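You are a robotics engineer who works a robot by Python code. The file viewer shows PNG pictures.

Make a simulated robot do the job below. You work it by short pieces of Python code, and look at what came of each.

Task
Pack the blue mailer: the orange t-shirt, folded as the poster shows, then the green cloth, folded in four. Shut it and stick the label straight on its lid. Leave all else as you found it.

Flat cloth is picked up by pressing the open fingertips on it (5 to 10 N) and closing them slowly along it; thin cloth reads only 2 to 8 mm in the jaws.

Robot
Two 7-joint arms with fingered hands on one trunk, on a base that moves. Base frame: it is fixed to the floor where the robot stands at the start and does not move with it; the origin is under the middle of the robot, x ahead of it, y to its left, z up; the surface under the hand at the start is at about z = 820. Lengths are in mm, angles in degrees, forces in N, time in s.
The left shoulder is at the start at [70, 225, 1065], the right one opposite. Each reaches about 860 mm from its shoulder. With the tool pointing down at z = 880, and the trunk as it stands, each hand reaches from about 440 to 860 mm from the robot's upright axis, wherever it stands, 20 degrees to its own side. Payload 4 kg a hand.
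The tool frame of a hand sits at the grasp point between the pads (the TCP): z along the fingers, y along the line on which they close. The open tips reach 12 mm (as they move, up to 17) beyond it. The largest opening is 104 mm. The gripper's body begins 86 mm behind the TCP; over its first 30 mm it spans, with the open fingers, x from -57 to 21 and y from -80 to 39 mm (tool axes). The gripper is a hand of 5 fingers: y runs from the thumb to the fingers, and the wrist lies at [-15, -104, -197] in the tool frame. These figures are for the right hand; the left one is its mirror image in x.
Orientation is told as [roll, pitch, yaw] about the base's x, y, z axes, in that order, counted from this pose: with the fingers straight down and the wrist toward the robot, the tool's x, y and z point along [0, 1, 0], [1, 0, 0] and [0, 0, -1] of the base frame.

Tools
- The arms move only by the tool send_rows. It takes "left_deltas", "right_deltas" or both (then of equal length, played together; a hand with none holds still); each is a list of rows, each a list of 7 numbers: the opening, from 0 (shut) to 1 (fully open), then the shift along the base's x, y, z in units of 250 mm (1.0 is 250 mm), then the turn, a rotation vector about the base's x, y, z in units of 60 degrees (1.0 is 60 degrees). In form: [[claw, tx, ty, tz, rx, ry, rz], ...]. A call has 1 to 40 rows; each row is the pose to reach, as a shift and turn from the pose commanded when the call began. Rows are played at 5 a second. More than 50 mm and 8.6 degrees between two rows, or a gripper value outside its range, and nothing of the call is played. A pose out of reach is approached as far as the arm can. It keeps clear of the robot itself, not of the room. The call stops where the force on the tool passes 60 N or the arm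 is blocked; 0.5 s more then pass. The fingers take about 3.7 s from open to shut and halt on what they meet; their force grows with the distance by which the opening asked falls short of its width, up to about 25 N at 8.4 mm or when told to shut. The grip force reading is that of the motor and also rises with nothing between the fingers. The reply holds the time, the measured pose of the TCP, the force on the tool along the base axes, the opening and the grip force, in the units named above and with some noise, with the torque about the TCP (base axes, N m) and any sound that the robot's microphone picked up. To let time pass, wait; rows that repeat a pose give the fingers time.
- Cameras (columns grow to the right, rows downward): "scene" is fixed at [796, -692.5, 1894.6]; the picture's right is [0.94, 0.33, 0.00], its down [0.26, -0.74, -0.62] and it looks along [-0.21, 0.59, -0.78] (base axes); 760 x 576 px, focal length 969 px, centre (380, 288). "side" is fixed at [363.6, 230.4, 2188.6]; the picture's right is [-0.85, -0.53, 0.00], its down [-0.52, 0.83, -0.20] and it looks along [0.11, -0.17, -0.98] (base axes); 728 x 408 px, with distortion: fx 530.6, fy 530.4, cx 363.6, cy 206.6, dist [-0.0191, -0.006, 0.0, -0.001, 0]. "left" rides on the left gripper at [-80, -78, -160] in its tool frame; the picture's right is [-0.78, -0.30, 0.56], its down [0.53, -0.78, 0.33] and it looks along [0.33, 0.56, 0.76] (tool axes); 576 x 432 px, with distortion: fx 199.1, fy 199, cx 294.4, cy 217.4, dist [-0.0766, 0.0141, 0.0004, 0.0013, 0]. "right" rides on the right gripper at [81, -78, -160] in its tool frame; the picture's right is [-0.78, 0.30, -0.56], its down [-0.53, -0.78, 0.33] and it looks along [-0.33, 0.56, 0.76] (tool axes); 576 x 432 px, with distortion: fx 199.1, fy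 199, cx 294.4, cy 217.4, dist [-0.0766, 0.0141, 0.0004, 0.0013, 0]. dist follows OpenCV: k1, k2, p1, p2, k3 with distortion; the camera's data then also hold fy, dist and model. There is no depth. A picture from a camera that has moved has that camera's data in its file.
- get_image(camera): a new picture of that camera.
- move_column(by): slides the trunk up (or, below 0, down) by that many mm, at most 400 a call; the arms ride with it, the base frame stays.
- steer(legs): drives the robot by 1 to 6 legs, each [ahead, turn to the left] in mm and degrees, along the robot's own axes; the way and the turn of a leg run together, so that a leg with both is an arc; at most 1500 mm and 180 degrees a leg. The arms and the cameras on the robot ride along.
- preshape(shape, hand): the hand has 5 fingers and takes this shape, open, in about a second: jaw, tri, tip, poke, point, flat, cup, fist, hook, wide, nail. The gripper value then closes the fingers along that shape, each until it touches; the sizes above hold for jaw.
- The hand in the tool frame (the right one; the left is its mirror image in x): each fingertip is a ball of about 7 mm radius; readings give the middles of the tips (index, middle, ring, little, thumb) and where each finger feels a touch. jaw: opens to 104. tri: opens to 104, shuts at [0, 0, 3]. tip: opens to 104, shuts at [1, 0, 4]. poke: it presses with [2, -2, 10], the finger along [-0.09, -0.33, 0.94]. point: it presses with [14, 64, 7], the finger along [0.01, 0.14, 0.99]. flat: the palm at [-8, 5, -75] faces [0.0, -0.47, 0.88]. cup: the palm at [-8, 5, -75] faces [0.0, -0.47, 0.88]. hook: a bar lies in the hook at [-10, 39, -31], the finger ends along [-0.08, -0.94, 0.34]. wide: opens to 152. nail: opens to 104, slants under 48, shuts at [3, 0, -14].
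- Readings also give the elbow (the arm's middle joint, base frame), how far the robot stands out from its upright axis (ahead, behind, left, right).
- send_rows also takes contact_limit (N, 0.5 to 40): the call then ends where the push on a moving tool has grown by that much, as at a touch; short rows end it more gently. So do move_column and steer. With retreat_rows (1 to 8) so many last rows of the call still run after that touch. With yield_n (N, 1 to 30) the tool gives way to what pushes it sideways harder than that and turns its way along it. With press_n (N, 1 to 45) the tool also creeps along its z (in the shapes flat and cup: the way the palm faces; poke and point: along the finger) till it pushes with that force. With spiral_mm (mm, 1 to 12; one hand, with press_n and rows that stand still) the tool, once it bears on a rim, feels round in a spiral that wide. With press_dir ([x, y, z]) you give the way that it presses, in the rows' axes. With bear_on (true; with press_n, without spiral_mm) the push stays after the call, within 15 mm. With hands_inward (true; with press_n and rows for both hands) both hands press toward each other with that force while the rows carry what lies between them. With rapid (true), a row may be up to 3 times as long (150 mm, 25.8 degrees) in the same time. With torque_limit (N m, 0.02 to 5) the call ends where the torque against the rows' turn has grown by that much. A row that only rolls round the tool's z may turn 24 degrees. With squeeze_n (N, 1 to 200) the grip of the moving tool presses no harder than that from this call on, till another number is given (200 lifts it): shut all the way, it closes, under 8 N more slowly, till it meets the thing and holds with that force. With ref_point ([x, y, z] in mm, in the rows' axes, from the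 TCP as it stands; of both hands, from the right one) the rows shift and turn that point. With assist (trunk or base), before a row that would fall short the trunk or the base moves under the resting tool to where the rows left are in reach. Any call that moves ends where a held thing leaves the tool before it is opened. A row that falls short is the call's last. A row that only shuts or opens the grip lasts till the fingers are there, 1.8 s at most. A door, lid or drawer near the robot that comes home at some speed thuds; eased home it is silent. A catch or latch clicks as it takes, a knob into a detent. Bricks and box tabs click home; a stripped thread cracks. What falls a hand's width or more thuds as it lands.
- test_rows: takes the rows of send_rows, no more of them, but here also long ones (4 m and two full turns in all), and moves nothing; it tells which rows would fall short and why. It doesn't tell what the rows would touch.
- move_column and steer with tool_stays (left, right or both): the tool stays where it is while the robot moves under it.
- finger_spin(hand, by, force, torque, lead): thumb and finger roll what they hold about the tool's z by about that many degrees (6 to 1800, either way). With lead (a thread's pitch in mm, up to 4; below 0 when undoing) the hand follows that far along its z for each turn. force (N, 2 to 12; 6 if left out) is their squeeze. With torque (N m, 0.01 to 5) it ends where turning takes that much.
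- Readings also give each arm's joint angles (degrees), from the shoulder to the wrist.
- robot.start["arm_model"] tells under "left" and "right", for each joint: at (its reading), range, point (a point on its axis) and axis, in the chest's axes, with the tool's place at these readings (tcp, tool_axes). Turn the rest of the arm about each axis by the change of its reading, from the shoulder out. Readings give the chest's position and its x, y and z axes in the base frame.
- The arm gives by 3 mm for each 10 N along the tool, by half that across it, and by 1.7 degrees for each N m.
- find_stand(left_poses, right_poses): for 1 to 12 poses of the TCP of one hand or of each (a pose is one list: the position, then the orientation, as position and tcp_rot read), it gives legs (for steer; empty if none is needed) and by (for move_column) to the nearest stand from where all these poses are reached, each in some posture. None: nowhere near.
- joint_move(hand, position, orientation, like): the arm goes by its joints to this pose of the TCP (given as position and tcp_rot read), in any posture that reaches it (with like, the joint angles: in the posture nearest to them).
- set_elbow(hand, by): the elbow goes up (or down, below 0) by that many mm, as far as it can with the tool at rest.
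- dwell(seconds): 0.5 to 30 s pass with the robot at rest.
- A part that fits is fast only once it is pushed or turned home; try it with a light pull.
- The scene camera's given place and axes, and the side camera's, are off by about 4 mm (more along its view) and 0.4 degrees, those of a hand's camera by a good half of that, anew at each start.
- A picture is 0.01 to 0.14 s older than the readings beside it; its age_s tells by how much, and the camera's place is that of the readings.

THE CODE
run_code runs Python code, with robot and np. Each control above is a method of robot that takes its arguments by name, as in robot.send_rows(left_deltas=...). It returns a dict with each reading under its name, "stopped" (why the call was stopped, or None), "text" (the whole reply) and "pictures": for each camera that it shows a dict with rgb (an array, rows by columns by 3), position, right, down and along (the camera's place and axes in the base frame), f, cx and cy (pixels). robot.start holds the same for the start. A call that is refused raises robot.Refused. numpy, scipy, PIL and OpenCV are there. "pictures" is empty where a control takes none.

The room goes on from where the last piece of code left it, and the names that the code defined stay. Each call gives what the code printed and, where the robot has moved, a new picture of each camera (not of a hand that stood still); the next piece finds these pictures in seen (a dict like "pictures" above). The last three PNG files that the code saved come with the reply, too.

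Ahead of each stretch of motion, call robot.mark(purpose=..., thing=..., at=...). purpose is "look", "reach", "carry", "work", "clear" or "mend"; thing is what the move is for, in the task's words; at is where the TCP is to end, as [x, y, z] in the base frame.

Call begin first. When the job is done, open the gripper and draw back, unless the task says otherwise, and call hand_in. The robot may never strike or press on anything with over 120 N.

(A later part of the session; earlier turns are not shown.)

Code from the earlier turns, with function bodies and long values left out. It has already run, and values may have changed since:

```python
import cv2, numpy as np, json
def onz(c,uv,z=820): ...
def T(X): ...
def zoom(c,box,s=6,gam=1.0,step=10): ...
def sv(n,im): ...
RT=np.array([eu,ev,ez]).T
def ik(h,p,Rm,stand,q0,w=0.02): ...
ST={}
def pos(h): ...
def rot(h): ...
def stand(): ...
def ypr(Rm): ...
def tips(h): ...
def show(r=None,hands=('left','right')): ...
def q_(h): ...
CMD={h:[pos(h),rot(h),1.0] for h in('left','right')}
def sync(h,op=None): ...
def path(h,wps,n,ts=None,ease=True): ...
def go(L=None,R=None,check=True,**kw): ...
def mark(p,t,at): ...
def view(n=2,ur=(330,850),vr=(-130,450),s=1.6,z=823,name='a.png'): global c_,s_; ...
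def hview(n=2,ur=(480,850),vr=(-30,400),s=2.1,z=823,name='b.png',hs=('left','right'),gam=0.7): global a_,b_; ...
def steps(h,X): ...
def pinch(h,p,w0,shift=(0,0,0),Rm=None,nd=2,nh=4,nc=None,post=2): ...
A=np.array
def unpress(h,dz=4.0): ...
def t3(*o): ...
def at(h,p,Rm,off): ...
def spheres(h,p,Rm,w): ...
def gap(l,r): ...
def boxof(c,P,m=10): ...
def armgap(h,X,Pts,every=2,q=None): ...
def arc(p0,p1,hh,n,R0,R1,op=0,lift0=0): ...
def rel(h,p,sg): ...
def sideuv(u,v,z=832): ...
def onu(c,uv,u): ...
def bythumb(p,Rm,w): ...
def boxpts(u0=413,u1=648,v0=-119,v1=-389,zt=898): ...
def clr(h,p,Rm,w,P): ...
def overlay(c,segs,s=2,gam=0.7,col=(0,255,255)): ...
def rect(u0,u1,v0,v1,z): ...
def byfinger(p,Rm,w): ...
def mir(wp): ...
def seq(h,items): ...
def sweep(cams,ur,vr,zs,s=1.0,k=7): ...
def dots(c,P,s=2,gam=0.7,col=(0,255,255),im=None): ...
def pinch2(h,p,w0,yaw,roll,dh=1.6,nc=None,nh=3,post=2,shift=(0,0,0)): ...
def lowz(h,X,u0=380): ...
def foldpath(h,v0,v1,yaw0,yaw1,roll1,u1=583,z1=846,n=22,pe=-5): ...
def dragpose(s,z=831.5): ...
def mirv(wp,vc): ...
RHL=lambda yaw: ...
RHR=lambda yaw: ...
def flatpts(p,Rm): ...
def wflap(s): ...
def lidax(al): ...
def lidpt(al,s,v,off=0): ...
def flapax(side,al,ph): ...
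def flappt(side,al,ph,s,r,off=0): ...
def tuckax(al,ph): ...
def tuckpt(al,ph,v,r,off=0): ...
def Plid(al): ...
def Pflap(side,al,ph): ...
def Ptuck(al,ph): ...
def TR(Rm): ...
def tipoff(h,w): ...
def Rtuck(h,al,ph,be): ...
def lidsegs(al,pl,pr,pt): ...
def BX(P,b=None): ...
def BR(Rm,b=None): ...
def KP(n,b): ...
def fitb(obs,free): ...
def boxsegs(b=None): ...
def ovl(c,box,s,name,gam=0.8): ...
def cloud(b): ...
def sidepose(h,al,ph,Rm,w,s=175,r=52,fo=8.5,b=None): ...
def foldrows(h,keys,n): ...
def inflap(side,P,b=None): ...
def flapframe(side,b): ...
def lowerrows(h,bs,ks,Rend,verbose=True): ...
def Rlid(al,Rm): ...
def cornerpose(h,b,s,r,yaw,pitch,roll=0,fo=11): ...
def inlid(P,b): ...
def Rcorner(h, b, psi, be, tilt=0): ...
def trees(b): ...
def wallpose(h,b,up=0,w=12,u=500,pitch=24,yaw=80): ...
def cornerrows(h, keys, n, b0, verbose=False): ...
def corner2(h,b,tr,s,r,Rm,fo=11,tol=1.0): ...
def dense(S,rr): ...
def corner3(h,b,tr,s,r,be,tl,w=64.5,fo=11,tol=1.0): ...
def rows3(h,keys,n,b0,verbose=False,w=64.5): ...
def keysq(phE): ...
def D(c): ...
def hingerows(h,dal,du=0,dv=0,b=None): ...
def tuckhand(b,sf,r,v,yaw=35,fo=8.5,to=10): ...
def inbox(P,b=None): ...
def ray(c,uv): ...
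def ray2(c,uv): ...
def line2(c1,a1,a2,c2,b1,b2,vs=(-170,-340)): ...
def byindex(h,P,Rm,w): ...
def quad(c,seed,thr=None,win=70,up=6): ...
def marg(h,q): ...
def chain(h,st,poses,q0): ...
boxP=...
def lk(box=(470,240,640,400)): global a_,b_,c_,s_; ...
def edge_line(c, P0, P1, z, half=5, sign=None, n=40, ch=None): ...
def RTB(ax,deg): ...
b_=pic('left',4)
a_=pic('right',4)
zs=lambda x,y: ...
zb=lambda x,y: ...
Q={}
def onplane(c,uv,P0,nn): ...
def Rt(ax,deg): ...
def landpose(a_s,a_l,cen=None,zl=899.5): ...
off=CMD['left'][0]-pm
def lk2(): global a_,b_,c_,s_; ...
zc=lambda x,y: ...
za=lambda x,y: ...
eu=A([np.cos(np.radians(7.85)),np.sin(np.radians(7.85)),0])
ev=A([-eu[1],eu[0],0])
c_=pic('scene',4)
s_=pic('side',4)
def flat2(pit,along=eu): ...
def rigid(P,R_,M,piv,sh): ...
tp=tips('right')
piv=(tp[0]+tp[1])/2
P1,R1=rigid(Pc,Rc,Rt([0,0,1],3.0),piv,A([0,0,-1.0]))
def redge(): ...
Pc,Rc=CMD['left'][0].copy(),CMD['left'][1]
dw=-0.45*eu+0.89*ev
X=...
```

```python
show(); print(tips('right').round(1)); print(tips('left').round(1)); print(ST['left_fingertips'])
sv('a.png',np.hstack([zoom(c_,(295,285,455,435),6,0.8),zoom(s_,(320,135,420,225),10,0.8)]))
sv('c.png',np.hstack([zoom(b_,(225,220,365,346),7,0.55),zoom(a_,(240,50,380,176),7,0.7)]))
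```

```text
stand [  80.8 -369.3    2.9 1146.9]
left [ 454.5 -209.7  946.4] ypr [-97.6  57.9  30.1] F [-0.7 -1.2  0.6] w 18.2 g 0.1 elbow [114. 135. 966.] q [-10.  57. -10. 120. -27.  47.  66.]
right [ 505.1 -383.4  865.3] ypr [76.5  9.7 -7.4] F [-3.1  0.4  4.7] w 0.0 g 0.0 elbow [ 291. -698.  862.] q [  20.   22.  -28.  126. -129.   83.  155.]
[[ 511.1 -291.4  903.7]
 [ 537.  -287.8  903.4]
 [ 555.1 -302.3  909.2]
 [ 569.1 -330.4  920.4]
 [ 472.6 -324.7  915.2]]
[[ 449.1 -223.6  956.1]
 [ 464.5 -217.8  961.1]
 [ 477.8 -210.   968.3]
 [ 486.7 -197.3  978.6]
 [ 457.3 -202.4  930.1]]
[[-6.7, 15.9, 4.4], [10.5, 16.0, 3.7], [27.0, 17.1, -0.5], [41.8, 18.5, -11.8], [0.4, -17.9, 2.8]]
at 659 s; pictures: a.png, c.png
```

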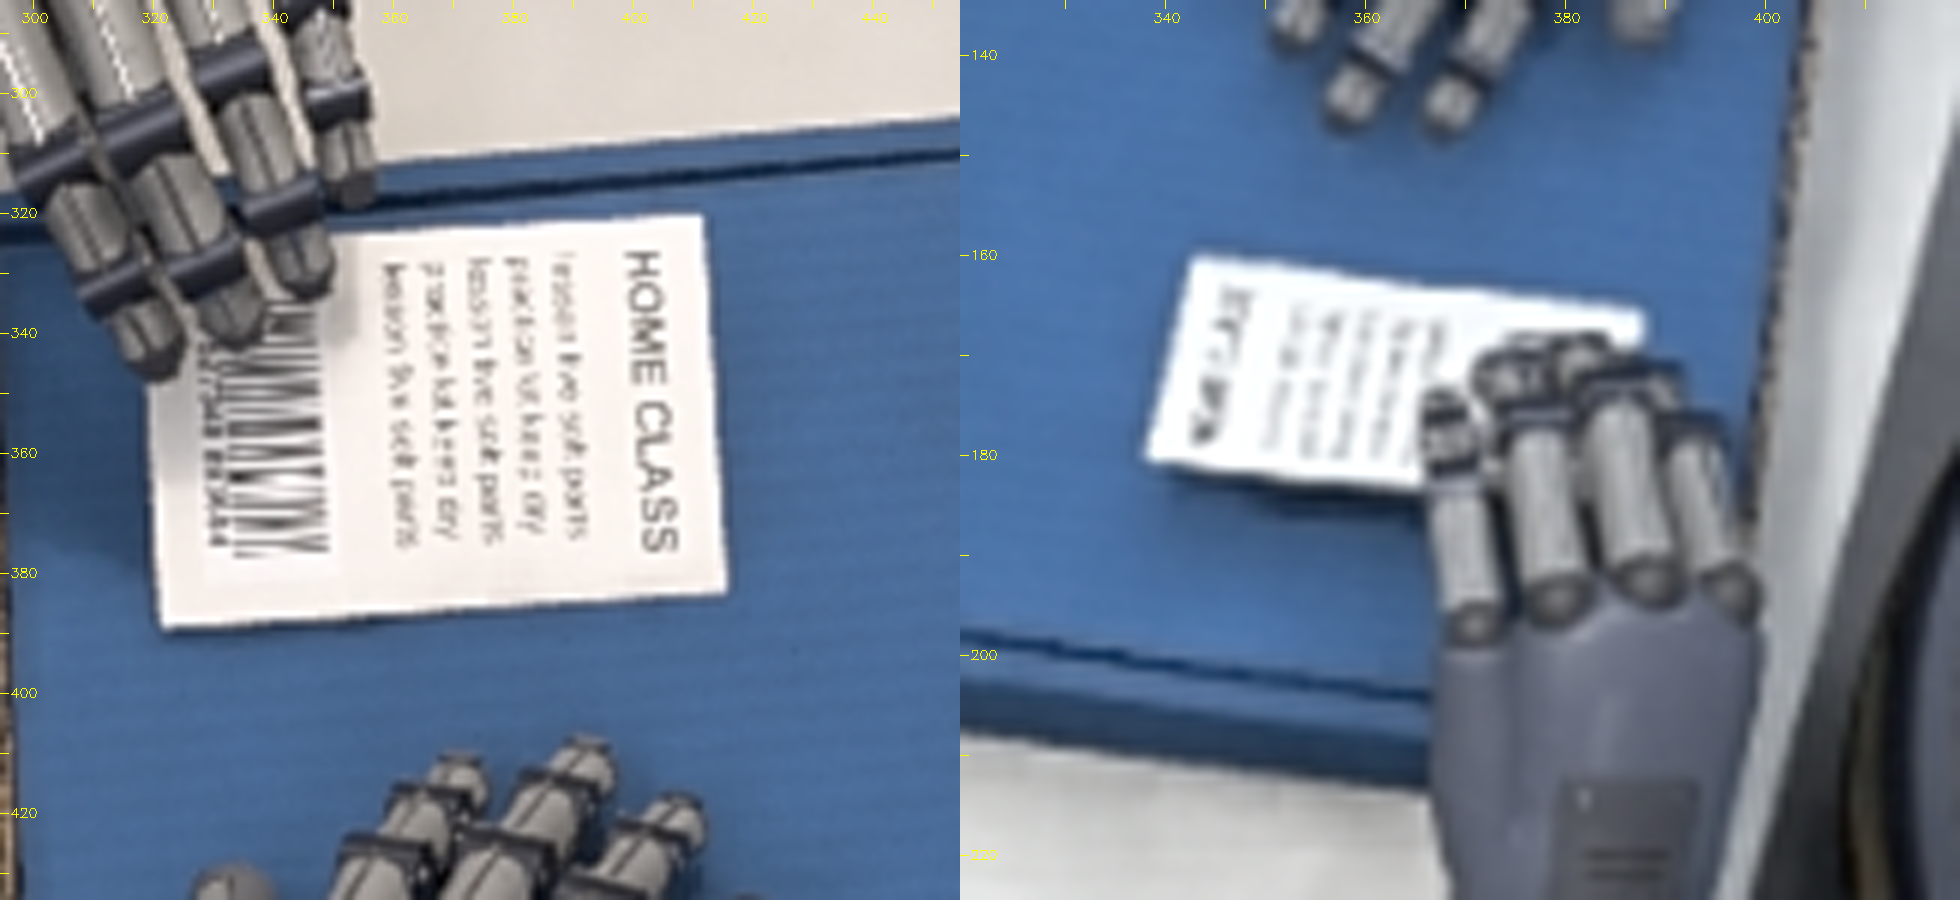

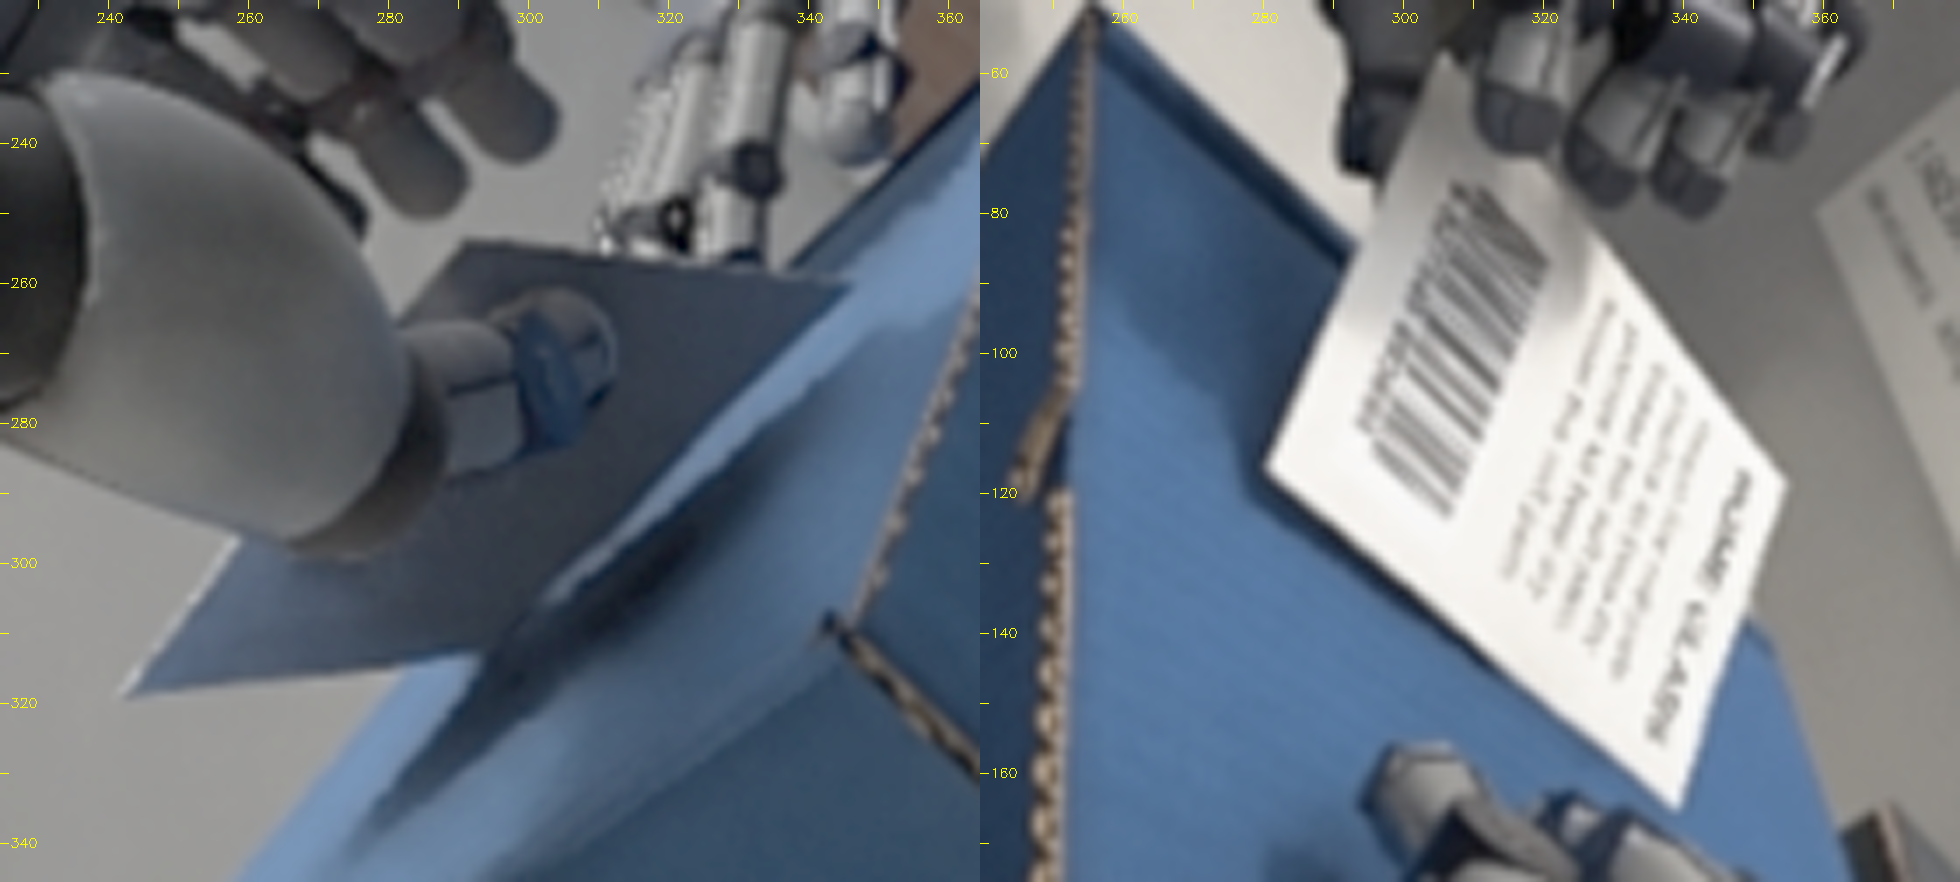

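```python
zc=lambda x,y:(295+x/6-.5,285+y/6-.5); zs=lambda x,y:(320+(x-960)/10-.5,135+y/10-.5)
zb=lambda x,y:(225+x/7-.5,220+y/7-.5); za=lambda x,y:(240+(x-980)/7-.5,50+y/7-.5)
Q['NR']=t3((c_,zc(161,630)),(s_,zs(1645,313)),(b_,zb(856,287)),(a_,za(1264,467)))
Q['FR']=t3((c_,zc(728,593)),(s_,zs(1193,255)),(a_,za(1679,812)))
Q['FL']=t3((c_,zc(704,213)),(s_,zs(1144,461)),(b_,zb(120,697)),(a_,za(1790,484)))
Q['NL']=t3((b_,zb(463,240)),(a_,za(1443,50)))
for a,b in(('NL','NR'),('FL','FR'),('NR','FR'),('NL','FL')):
    d=Q[b]-Q[a]; print(a,b,round(np.linalg.norm(d),1),(d/np.linalg.norm(d)).round(3),'yaw',round(np.degrees(np.arctan2(d[1],d[0])),1),'slope',round(np.degrees(np.arcsin(d[2]/np.linalg.norm(d))),1))
tc=pos('left')+T(rot('left')@A([0.6,-9.8,4.2])); print('thumb contact',tc.round(1))
sdir=Q['NR']-Q['NL']; sdir/=np.linalg.norm(sdir)
E=A([onplane(b_,zb(*p),Q['NR'],sdir) for p in((856,287),(780,345),(700,420),(620,515),(545,600),(480,652))]); print(E.round(1))
```

```text
[ 450.8 -256.3  903.1] [1.5, 0.6, 1.0, 1.1]
[ 564.9 -240.9  899. ] [0.8, 0.3, 1.1]
[ 557.5 -177.1  942.2] [1.1, 1.1, 1.1, 0.4]
[ 443.7 -194.   948.2] [0.4, 0.4]
NL NR 77.1 [ 0.1 -0.8 -0.6] yaw -83.5 slope -35.7
FL FR 77.5 [ 0.1 -0.8 -0.6] yaw -83.4 slope -33.9
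NR FR 115.2 [ 1.   0.1 -0. ] yaw 7.6 slope -2.0
NL FL 115.2 [ 1.   0.1 -0.1] yaw 8.5 slope -3.0
thumb contact [ 457.5 -207.7  936.3]
[[ 451.6 -256.8  904. ]
 [ 469.7 -255.7  905.3]
 [ 491.6 -253.1  905.2]
 [ 517.4 -248.3  902.6]
 [ 543.5 -243.8  900.4]
 [ 566.5 -241.7  901.1]]
at 659 s; pictures: none, as the robot has not moved
```

```python
pm=pos('left');Rm=rot('left'); off=CMD['left'][0]-pm; print(off.round(1))
e2=-sdir.copy()                       # toward the label's left edge
e1=E[2]-E[0]; e1-=e2*(e1@e2); e1/=np.linalg.norm(e1); nL=np.cross(e1,e2)
F0=np.c_[e1,e2,nL]; print(F0.round(3),'thumb in label',((tc-Q['NR'])@F0).round(1))
def tilepose(phi,beta,h,s_c=None):
    F=Rt([0,0,1],7.85)@Rt([0,1,0],phi)@Rt([1,0,0],beta)
    M=F@F0.T
    C=A([495,-250,898.5+h]) if s_c is None else A(s_c)
    return C+M@(pm-tc),RT@M@RT.T@Rm,F
for phi,beta,h in((0,50,26),(0,55,27),(30,35,28),(40,25,32),(45,20,36),(55,15,42),(60,10,46),(70,0,52)):
    p,Rn,F=tilepose(phi,beta,h)
    S,rr=spheres('left',p,Rn,20)
    q,e,pts=ik('left',p,Rn,stand(),q_('left'))
    print(phi,beta,h,p.round(),ypr(Rn),clr('left',p,Rn,20,boxP),'wrist',S[23].round(),'cam',S[28].round(),'tips',S[[0,5,10,15]].round().tolist(),'q',q.round(),round(e),'elb',pts[3].round())
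```

```text
[ 2.1  0.4 -0.7]
[[ 1.  -0.1  0. ]
 [ 0.1  0.8 -0.6]
 [ 0.   0.6  0.8]] thumb in label [12.1 58.  -1.2]
0 50 26 [ 493. -255.  934.] [-89.6  44.1  23.5] (11, 24) wrist [427. -50. 996.] cam [ 354. -120.  962.] tips [[489.0, -270.0, 942.0], [504.0, -266.0, 947.0], [519.0, -259.0, 954.0], [527.0, -247.0, 966.0]] q [ 14.  60. -31. 124. -52.  31.  92.] 0 elb [183. 142. 982.]
0 55 27 [ 493. -255.  935.] [-89.   39.2  22.6] (13, 24) wrist [ 428.  -57. 1014.] cam [ 354. -124.  976.] tips [[489.0, -272.0, 941.0], [504.0, -267.0, 946.0], [519.0, -261.0, 954.0], [528.0, -250.0, 967.0]] q [ 17.  60. -32. 126. -63.  32. 105.] 0 elb [191. 143. 987.]
30 35 28 [ 498. -251.  937.] [-47.7  52.  -25.9] (10, 25) wrist [438. -37. 960.] cam [ 368. -113.  986.] tips [[500.0, -264.0, 950.0], [515.0, -258.0, 945.0], [530.0, -249.0, 943.0], [542.0, -234.0, 945.0]] q [ 13.  59. -33. 117. -31.  31. 101.] 0 elb [181. 137. 974.]
40 25 32 [ 499. -249.  940.] [-25.8  50.7 -46.5] (12, 26) wrist [420. -41. 939.] cam [ 363. -117.  987.] tips [[505.0, -259.0, 955.0], [518.0, -252.0, 947.0], [532.0, -243.0, 940.0], [542.0, -227.0, 939.0]] q [  6.  57. -31. 118. -19.  26.  98.] 0 elb [163. 133. 963.]
45 20 36 [ 500. -248.  944.] [-15.8  48.  -55.2] (14, 26) wrist [408. -45. 933.] cam [ 360. -120.  991.] tips [[507.0, -256.0, 959.0], [520.0, -250.0, 949.0], [532.0, -241.0, 941.0], [541.0, -224.0, 937.0]] q [  3.  57. -29. 120. -13.  23.  97.] 0 elb [152. 130. 958.]
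55 15 42 [ 501. -247.  949.] [ -5.9  39.6 -63.8] (21, 21) wrist [394. -52. 939.] cam [ 362. -124. 1009.] tips [[511.0, -254.0, 963.0], [522.0, -247.0, 951.0], [532.0, -238.0, 940.0], [539.0, -221.0, 934.0]] q [  1.  58. -29. 123.  -6.  15.  99.] 0 elb [146. 134. 965.]
60 10 46 [ 502. -246.  952.] [  1.   35.1 -68.3] (21, 21) wrist [380. -60. 940.] cam [ 359. -130. 1017.] tips [[513.0, -251.0, 965.0], [522.0, -245.0, 952.0], [530.0, -235.0, 940.0], [536.0, -219.0, 933.0]] q [ -3.  56. -26. 126.  -1.  10.  98.] 0 elb [133. 129. 957.]
70 0 52 [ 502. -244.  956.] [ 12.7  25.2 -73.4] (21, 15) wrist [350. -81. 950.] cam [ 353. -145. 1035.] tips [[516.0, -246.0, 968.0], [522.0, -240.0, 953.0], [526.0, -231.0, 939.0], [528.0, -214.0, 929.0]] q [-11.  50. -19. 132.   4.  -4.  97.] 0 elb [103. 107. 932.]
at 659 s; pictures: none, as the robot has not moved
```

```python
NRt=BX(A([530.5-57.5,-254-38.3,898.5])); print(NRt.round(1))
def thumbpose(x,h,beta,phi=-1.5):
    return tilepose(phi,beta,h,NRt+eu*12.1+ev*x+A([0,0,h]))[:2]
pa,Ra=thumbpose(47.5,39,35.7); pb,Rb=thumbpose(47.5,33.5,36); pc,Rc_=thumbpose(48.5,27.5,46); pd,Rd=thumbpose(49,22,55)
cor=lambda R_: R_@Rm.T@CMD['left'][1]
Pc=CMD['left'][0].copy()
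XL=path('left',[(Pc+A([3,-4,3]),None,18),(pa+off+A([-8,11,3]),cor(Ra),18),(pb+off,cor(Rb),18),(pc+off,cor(Rc_),18),(pd+off,cor(Rd),18)],18,ts=[2.5,8,11.5,14.5,18],ease=False)
print([clr('left',p_-off,R_,20,boxP)[0] for p_,R_,w in XL],steps('left',XL))
sync('right',1.0); tp=tips('right'); Pr=CMD['right'][0].copy()
tgt_i=NRt+eu*14+ev*13.5; sh=tgt_i-tp[0]; sh[2]=24; print(sh.round(1))
XR=path('right',[(Pr+A([0,0,20]),None,104),(Pr+sh,None,104)],8,ts=[1,2])
XR+=[XR[-1]]*10
FTl=A(ST['left_fingertips'])
for i in(5,8,11,14,17):
    tl=XL[i][0]-off+T(FTl@XL[i][1].T); tr=tp+XR[i][0]-Pr
    print(round(np.linalg.norm(tl[:,None]-tr[None],axis=2).min()-14),end=' ')
mark('mend','label',pd)
r=go(XL,XR)
zc=lambda x,y:(325+x/6-.5,310+y/6-.5); zs=lambda x,y:(310+(x-960)/10-.5,110+y/10-.5); zb=lambda x,y:(200+x/5-.5,160+y/5-.5); za=lambda x,y:(220+(x-1000)/5-.5,110+y/5-.5)
lk2(); print(tips('right').round(1)); print(tips('left').round(1))
```

```text
[ 485.3 -308.2  898.5]
[18, 19, 19, 20, 20, 20, 20, 20, 19, 16, 13, 12, 12, 11, 11, 10, 9, 8] (np.float64(9.8), np.float64(3.3))
[-13.8  -1.5  24. ]
51 30 17 10 6 test: every row is in reach
t 663.5 stopped: None
  > left_touch: [-, -, -, -, [0.3, -10.9, 4.4]]
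  > left joints allow a turn about the tool's z of: [200.0, -60.0]
  > right joints allow a turn about the tool's z of: [30.0, -360.0]
stand [  81.7 -369.     2.9 1146.9]
left [ 489.  -262.9  929.4] ypr [-89.8  39.2  24.4] F [ 0.8 -1.8  0.9] w 18.0 g 0.0 elbow [ 202.  157. 1016.] q [ 26.  65. -45. 127. -55.  24.  96.]
right [ 492.  -385.6  885.8] ypr [76.4  8.3 -7.2] F [-1.5  1.2 -2.2] w 0.0 g 0.0 elbow [ 302. -696.  866.] q [  22.   22.  -28.  130. -129.   88.  160.]
[[ 498.9 -292.9  922.3]
 [ 524.4 -289.2  921.4]
 [ 542.5 -303.6  927.4]
 [ 556.6 -331.5  939.1]
 [ 460.  -325.7  934.6]]
[[ 484.8 -279.5  934.2]
 [ 500.1 -274.6  940.3]
 [ 513.4 -268.7  949.2]
 [ 522.2 -259.4  962.8]
 [ 490.5 -250.5  916.2]]
at 664 s; pictures: scene, right, left, side, a.png, c.png
```

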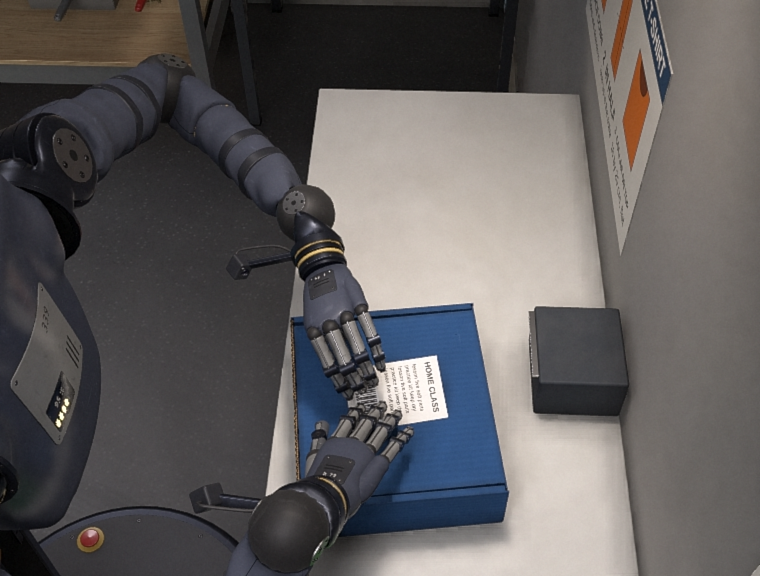

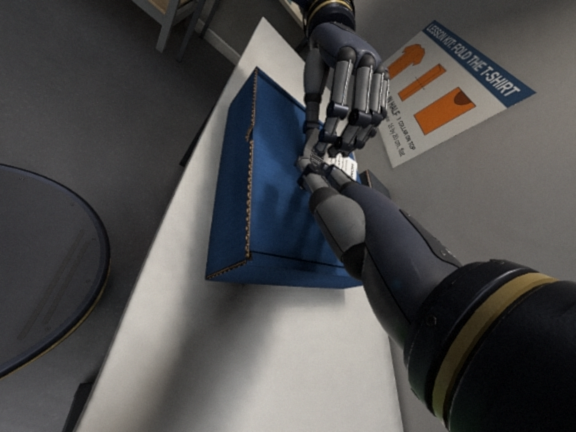

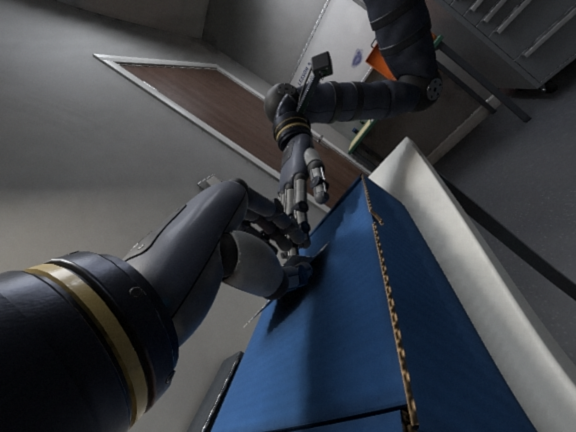

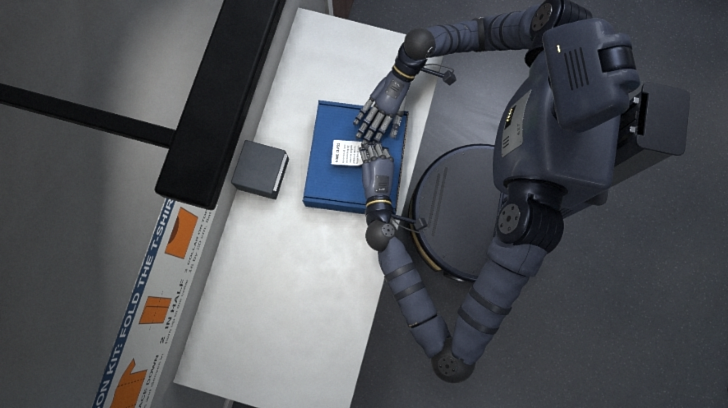

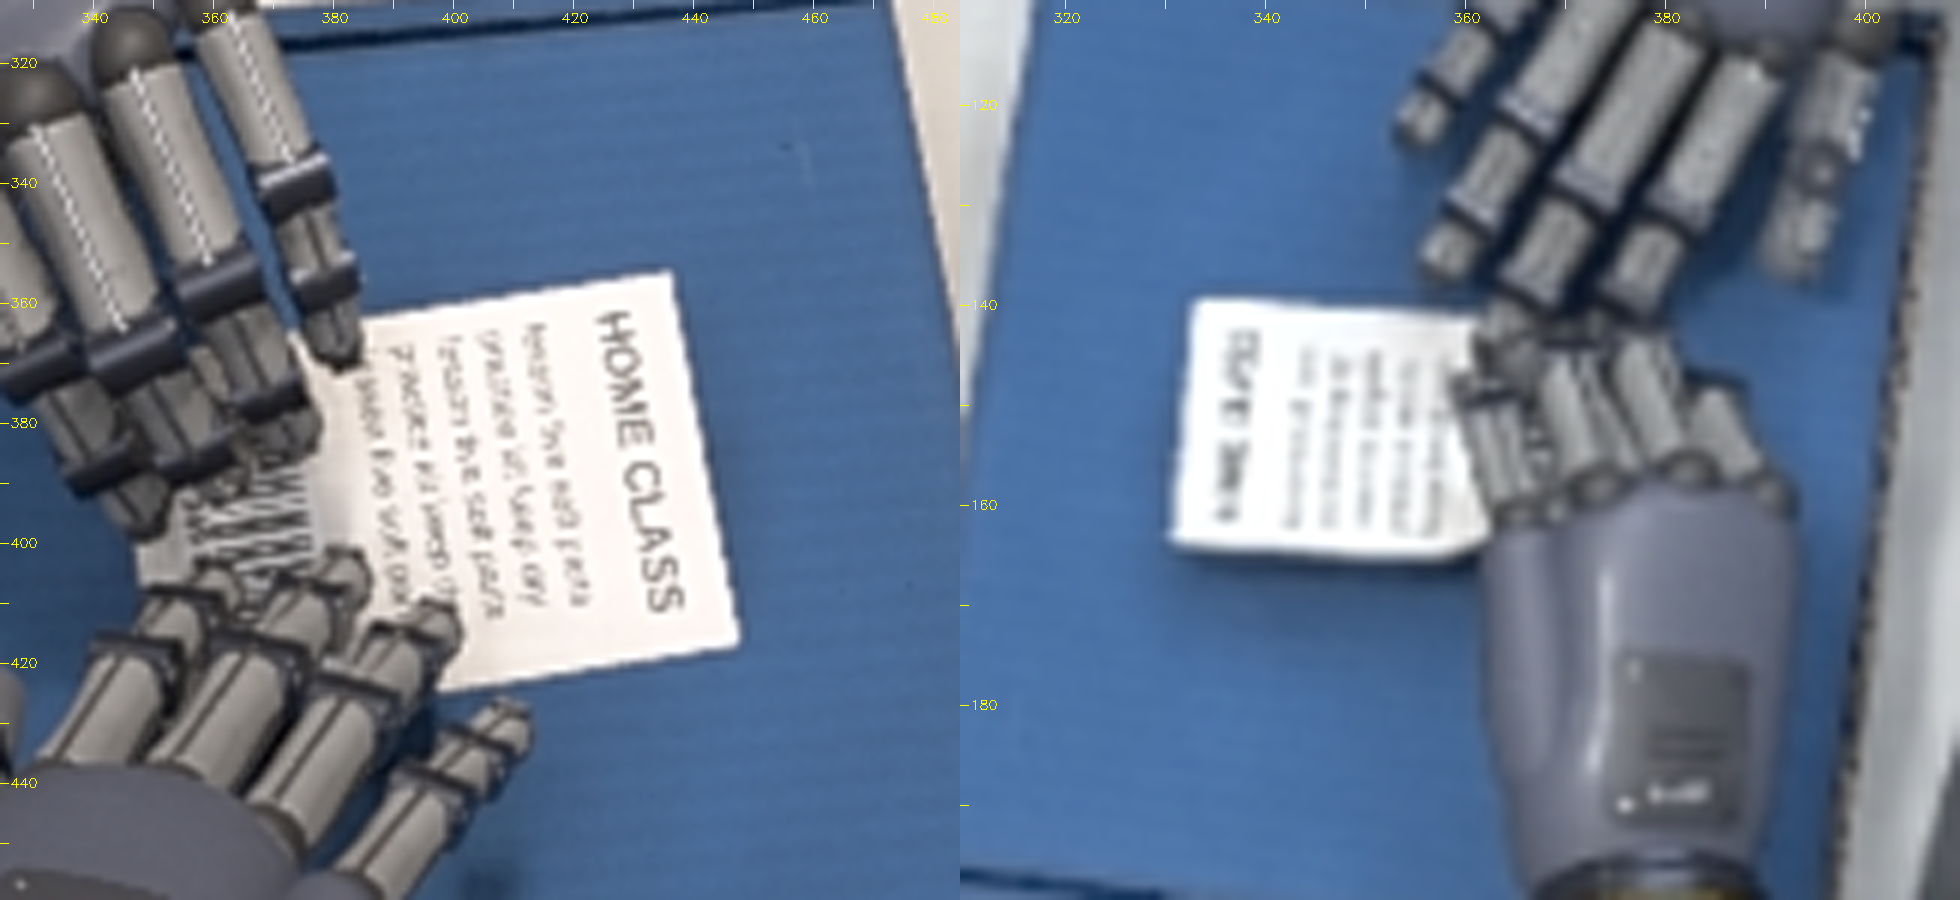

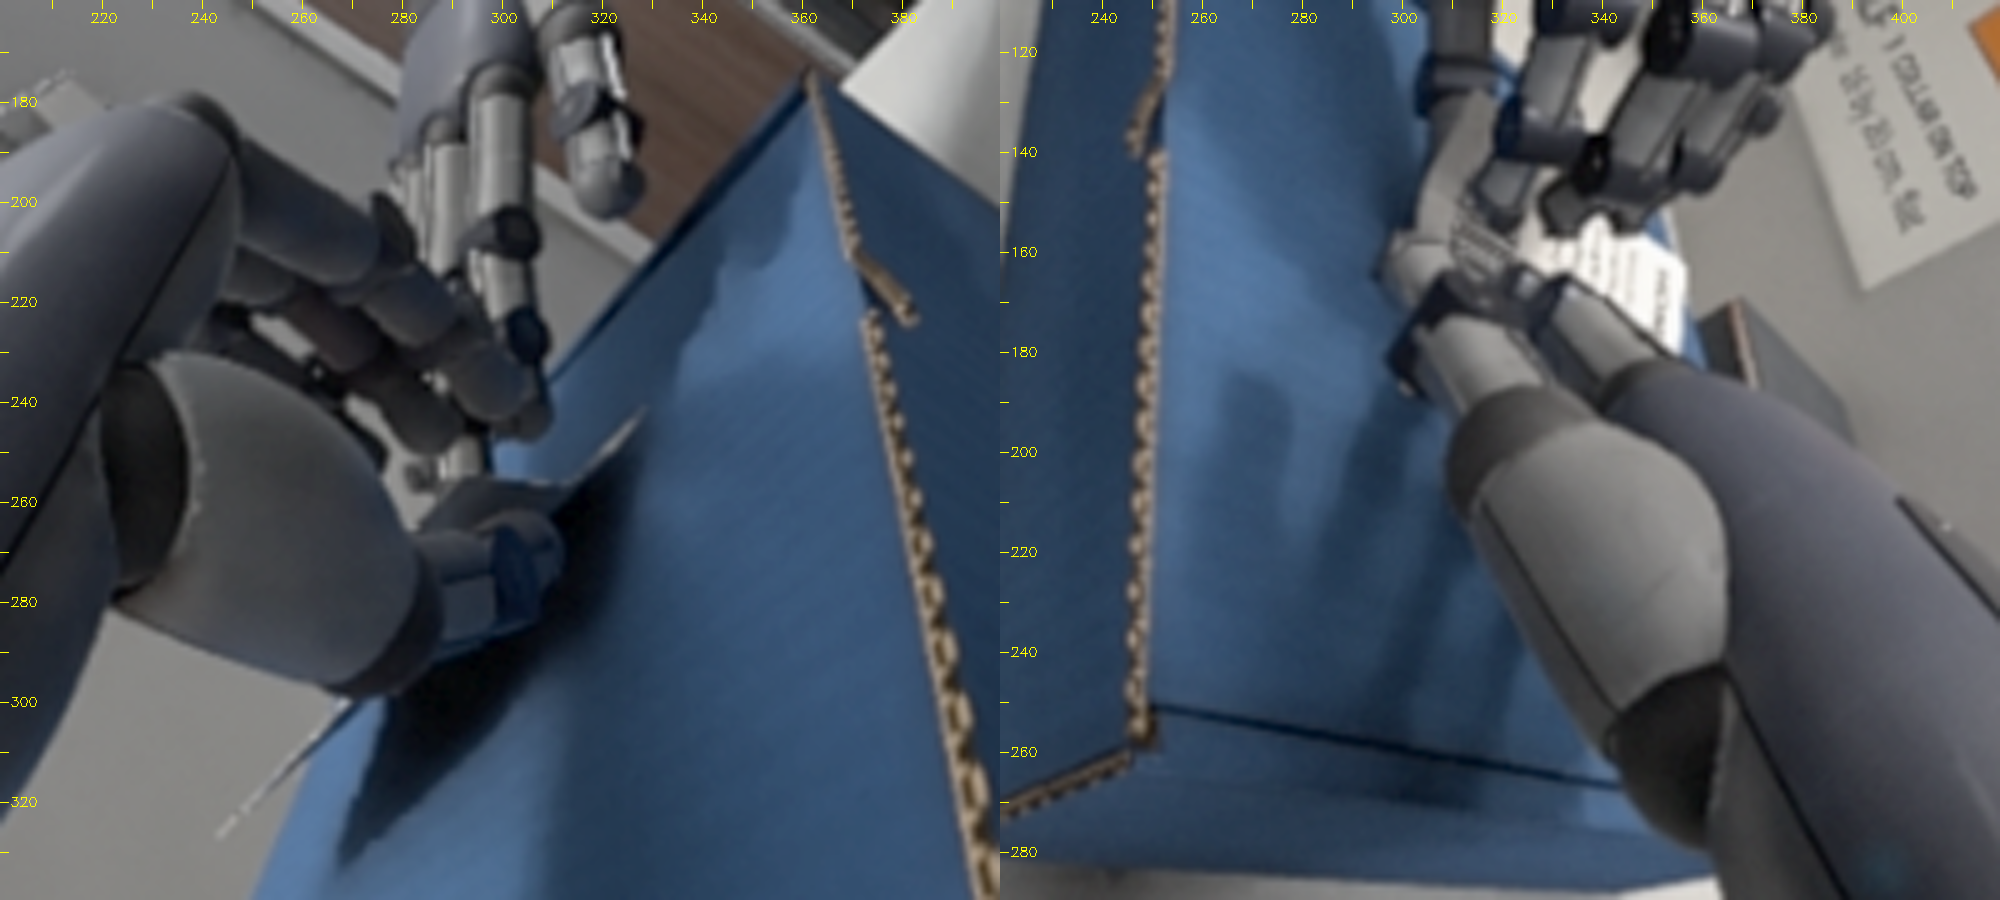

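```python
Q['FR']=t3((c_,zc(741,643)),(s_,zs(1194,298)))
Q['FL']=t3((c_,zc(672,270)),(s_,zs(1168,545)),(b_,zb(216,838)))
d=Q['FR']-Q['FL']; print(np.linalg.norm(d),'tilt',np.degrees(np.arcsin(-d[2]/np.linalg.norm(d))),'yaw',np.degrees(np.arctan2(d[1],d[0]))+90)
print('NR on lid',T(onz(b_,A([zb(647,405)]),899)),T(onz(b_,A([zb(647,405)]),901)))
t3((c_,zc(440,692)),(s_,zs(1415,310)))
t3((c_,zc(420,311)),(s_,zs(1400,562)))
sv('b.png',zoom(b_,(230,225,350,340),11,0.5))
```

```text
[ 604.6 -287.4  899.5] [0.1, 0.1]
[ 589.1 -216.8  927. ] [0.6, 1.4, 1.1]
77.3179613117925 tilt 20.82795165604889 yaw 12.405554485843965
NR on lid [[ 490.4 -310.8  899. ]] [[ 486.2 -305.4  901. ]]
[ 547.5 -299.9  898.2] [1.8, 1.8]
[ 535.8 -227.1  922.9] [3.1, 3.1]
at 664 s; pictures: b.png
```

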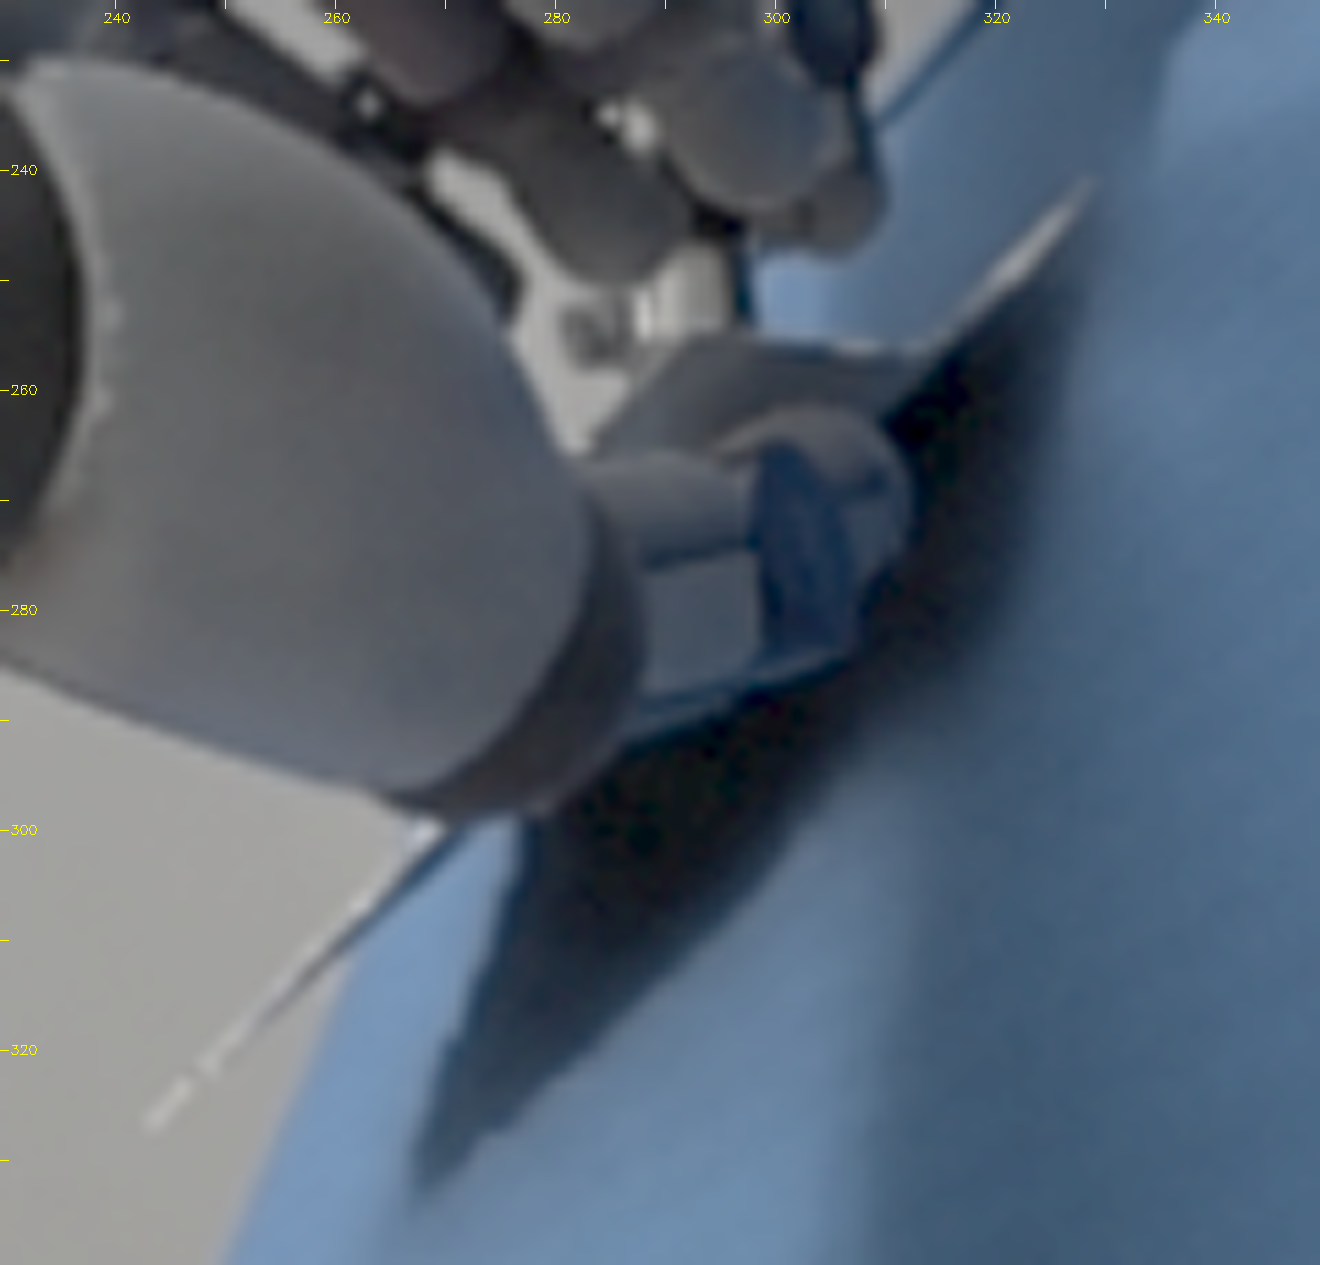

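```python
Pc,Rc=CMD['left'][0].copy(),CMD['left'][1]
P1,R1=rigid(Pc,Rc,Rt([0,0,1],-4.2),A([505,-306,899.]),A([-3,1,0])); print((P1-Pc).round(1))
mark('mend','label',P1)
r=go(L=path('left',[(P1,R1,18)],4))
lk2()
print(edge_line(c_,(560,-298),(596,-293),899,half=9,n=14),edge_line(s_,(545,-300),(596,-293),899,half=9,n=16))
print('far edge',edge_line(c_,(601,-285),(593,-215),899,half=12,n=16))
```

```text
[0.2 2.  0. ]
test: every row is in reach
t 664.8 stopped: None
  > left_touch: [-, -, -, -, [1.5, -9.1, 3.7]]
  > left joints allow a turn about the tool's z of: [200.0, -70.0]
stand [  81.7 -369.     2.9 1146.9]
left [ 489.  -261.6  929.3] ypr [-94.6  39.2  24.9] F [-1.1 -0.4 -0.3] w 17.3 g 0.0 elbow [ 207.  151. 1008.] q [ 25.  63. -43. 124. -52.  31.  92.]
(np.float64(11.51), array([ 578. , -295.8]), np.float64(0.37)) (np.float64(8.9), array([ 570.5, -296.6]), np.float64(0.42))
far edge (np.float64(97.52), array([ 596.2, -250.1]), np.float64(1.19))
at 665 s; pictures: scene, left, side, a.png, c.png
```

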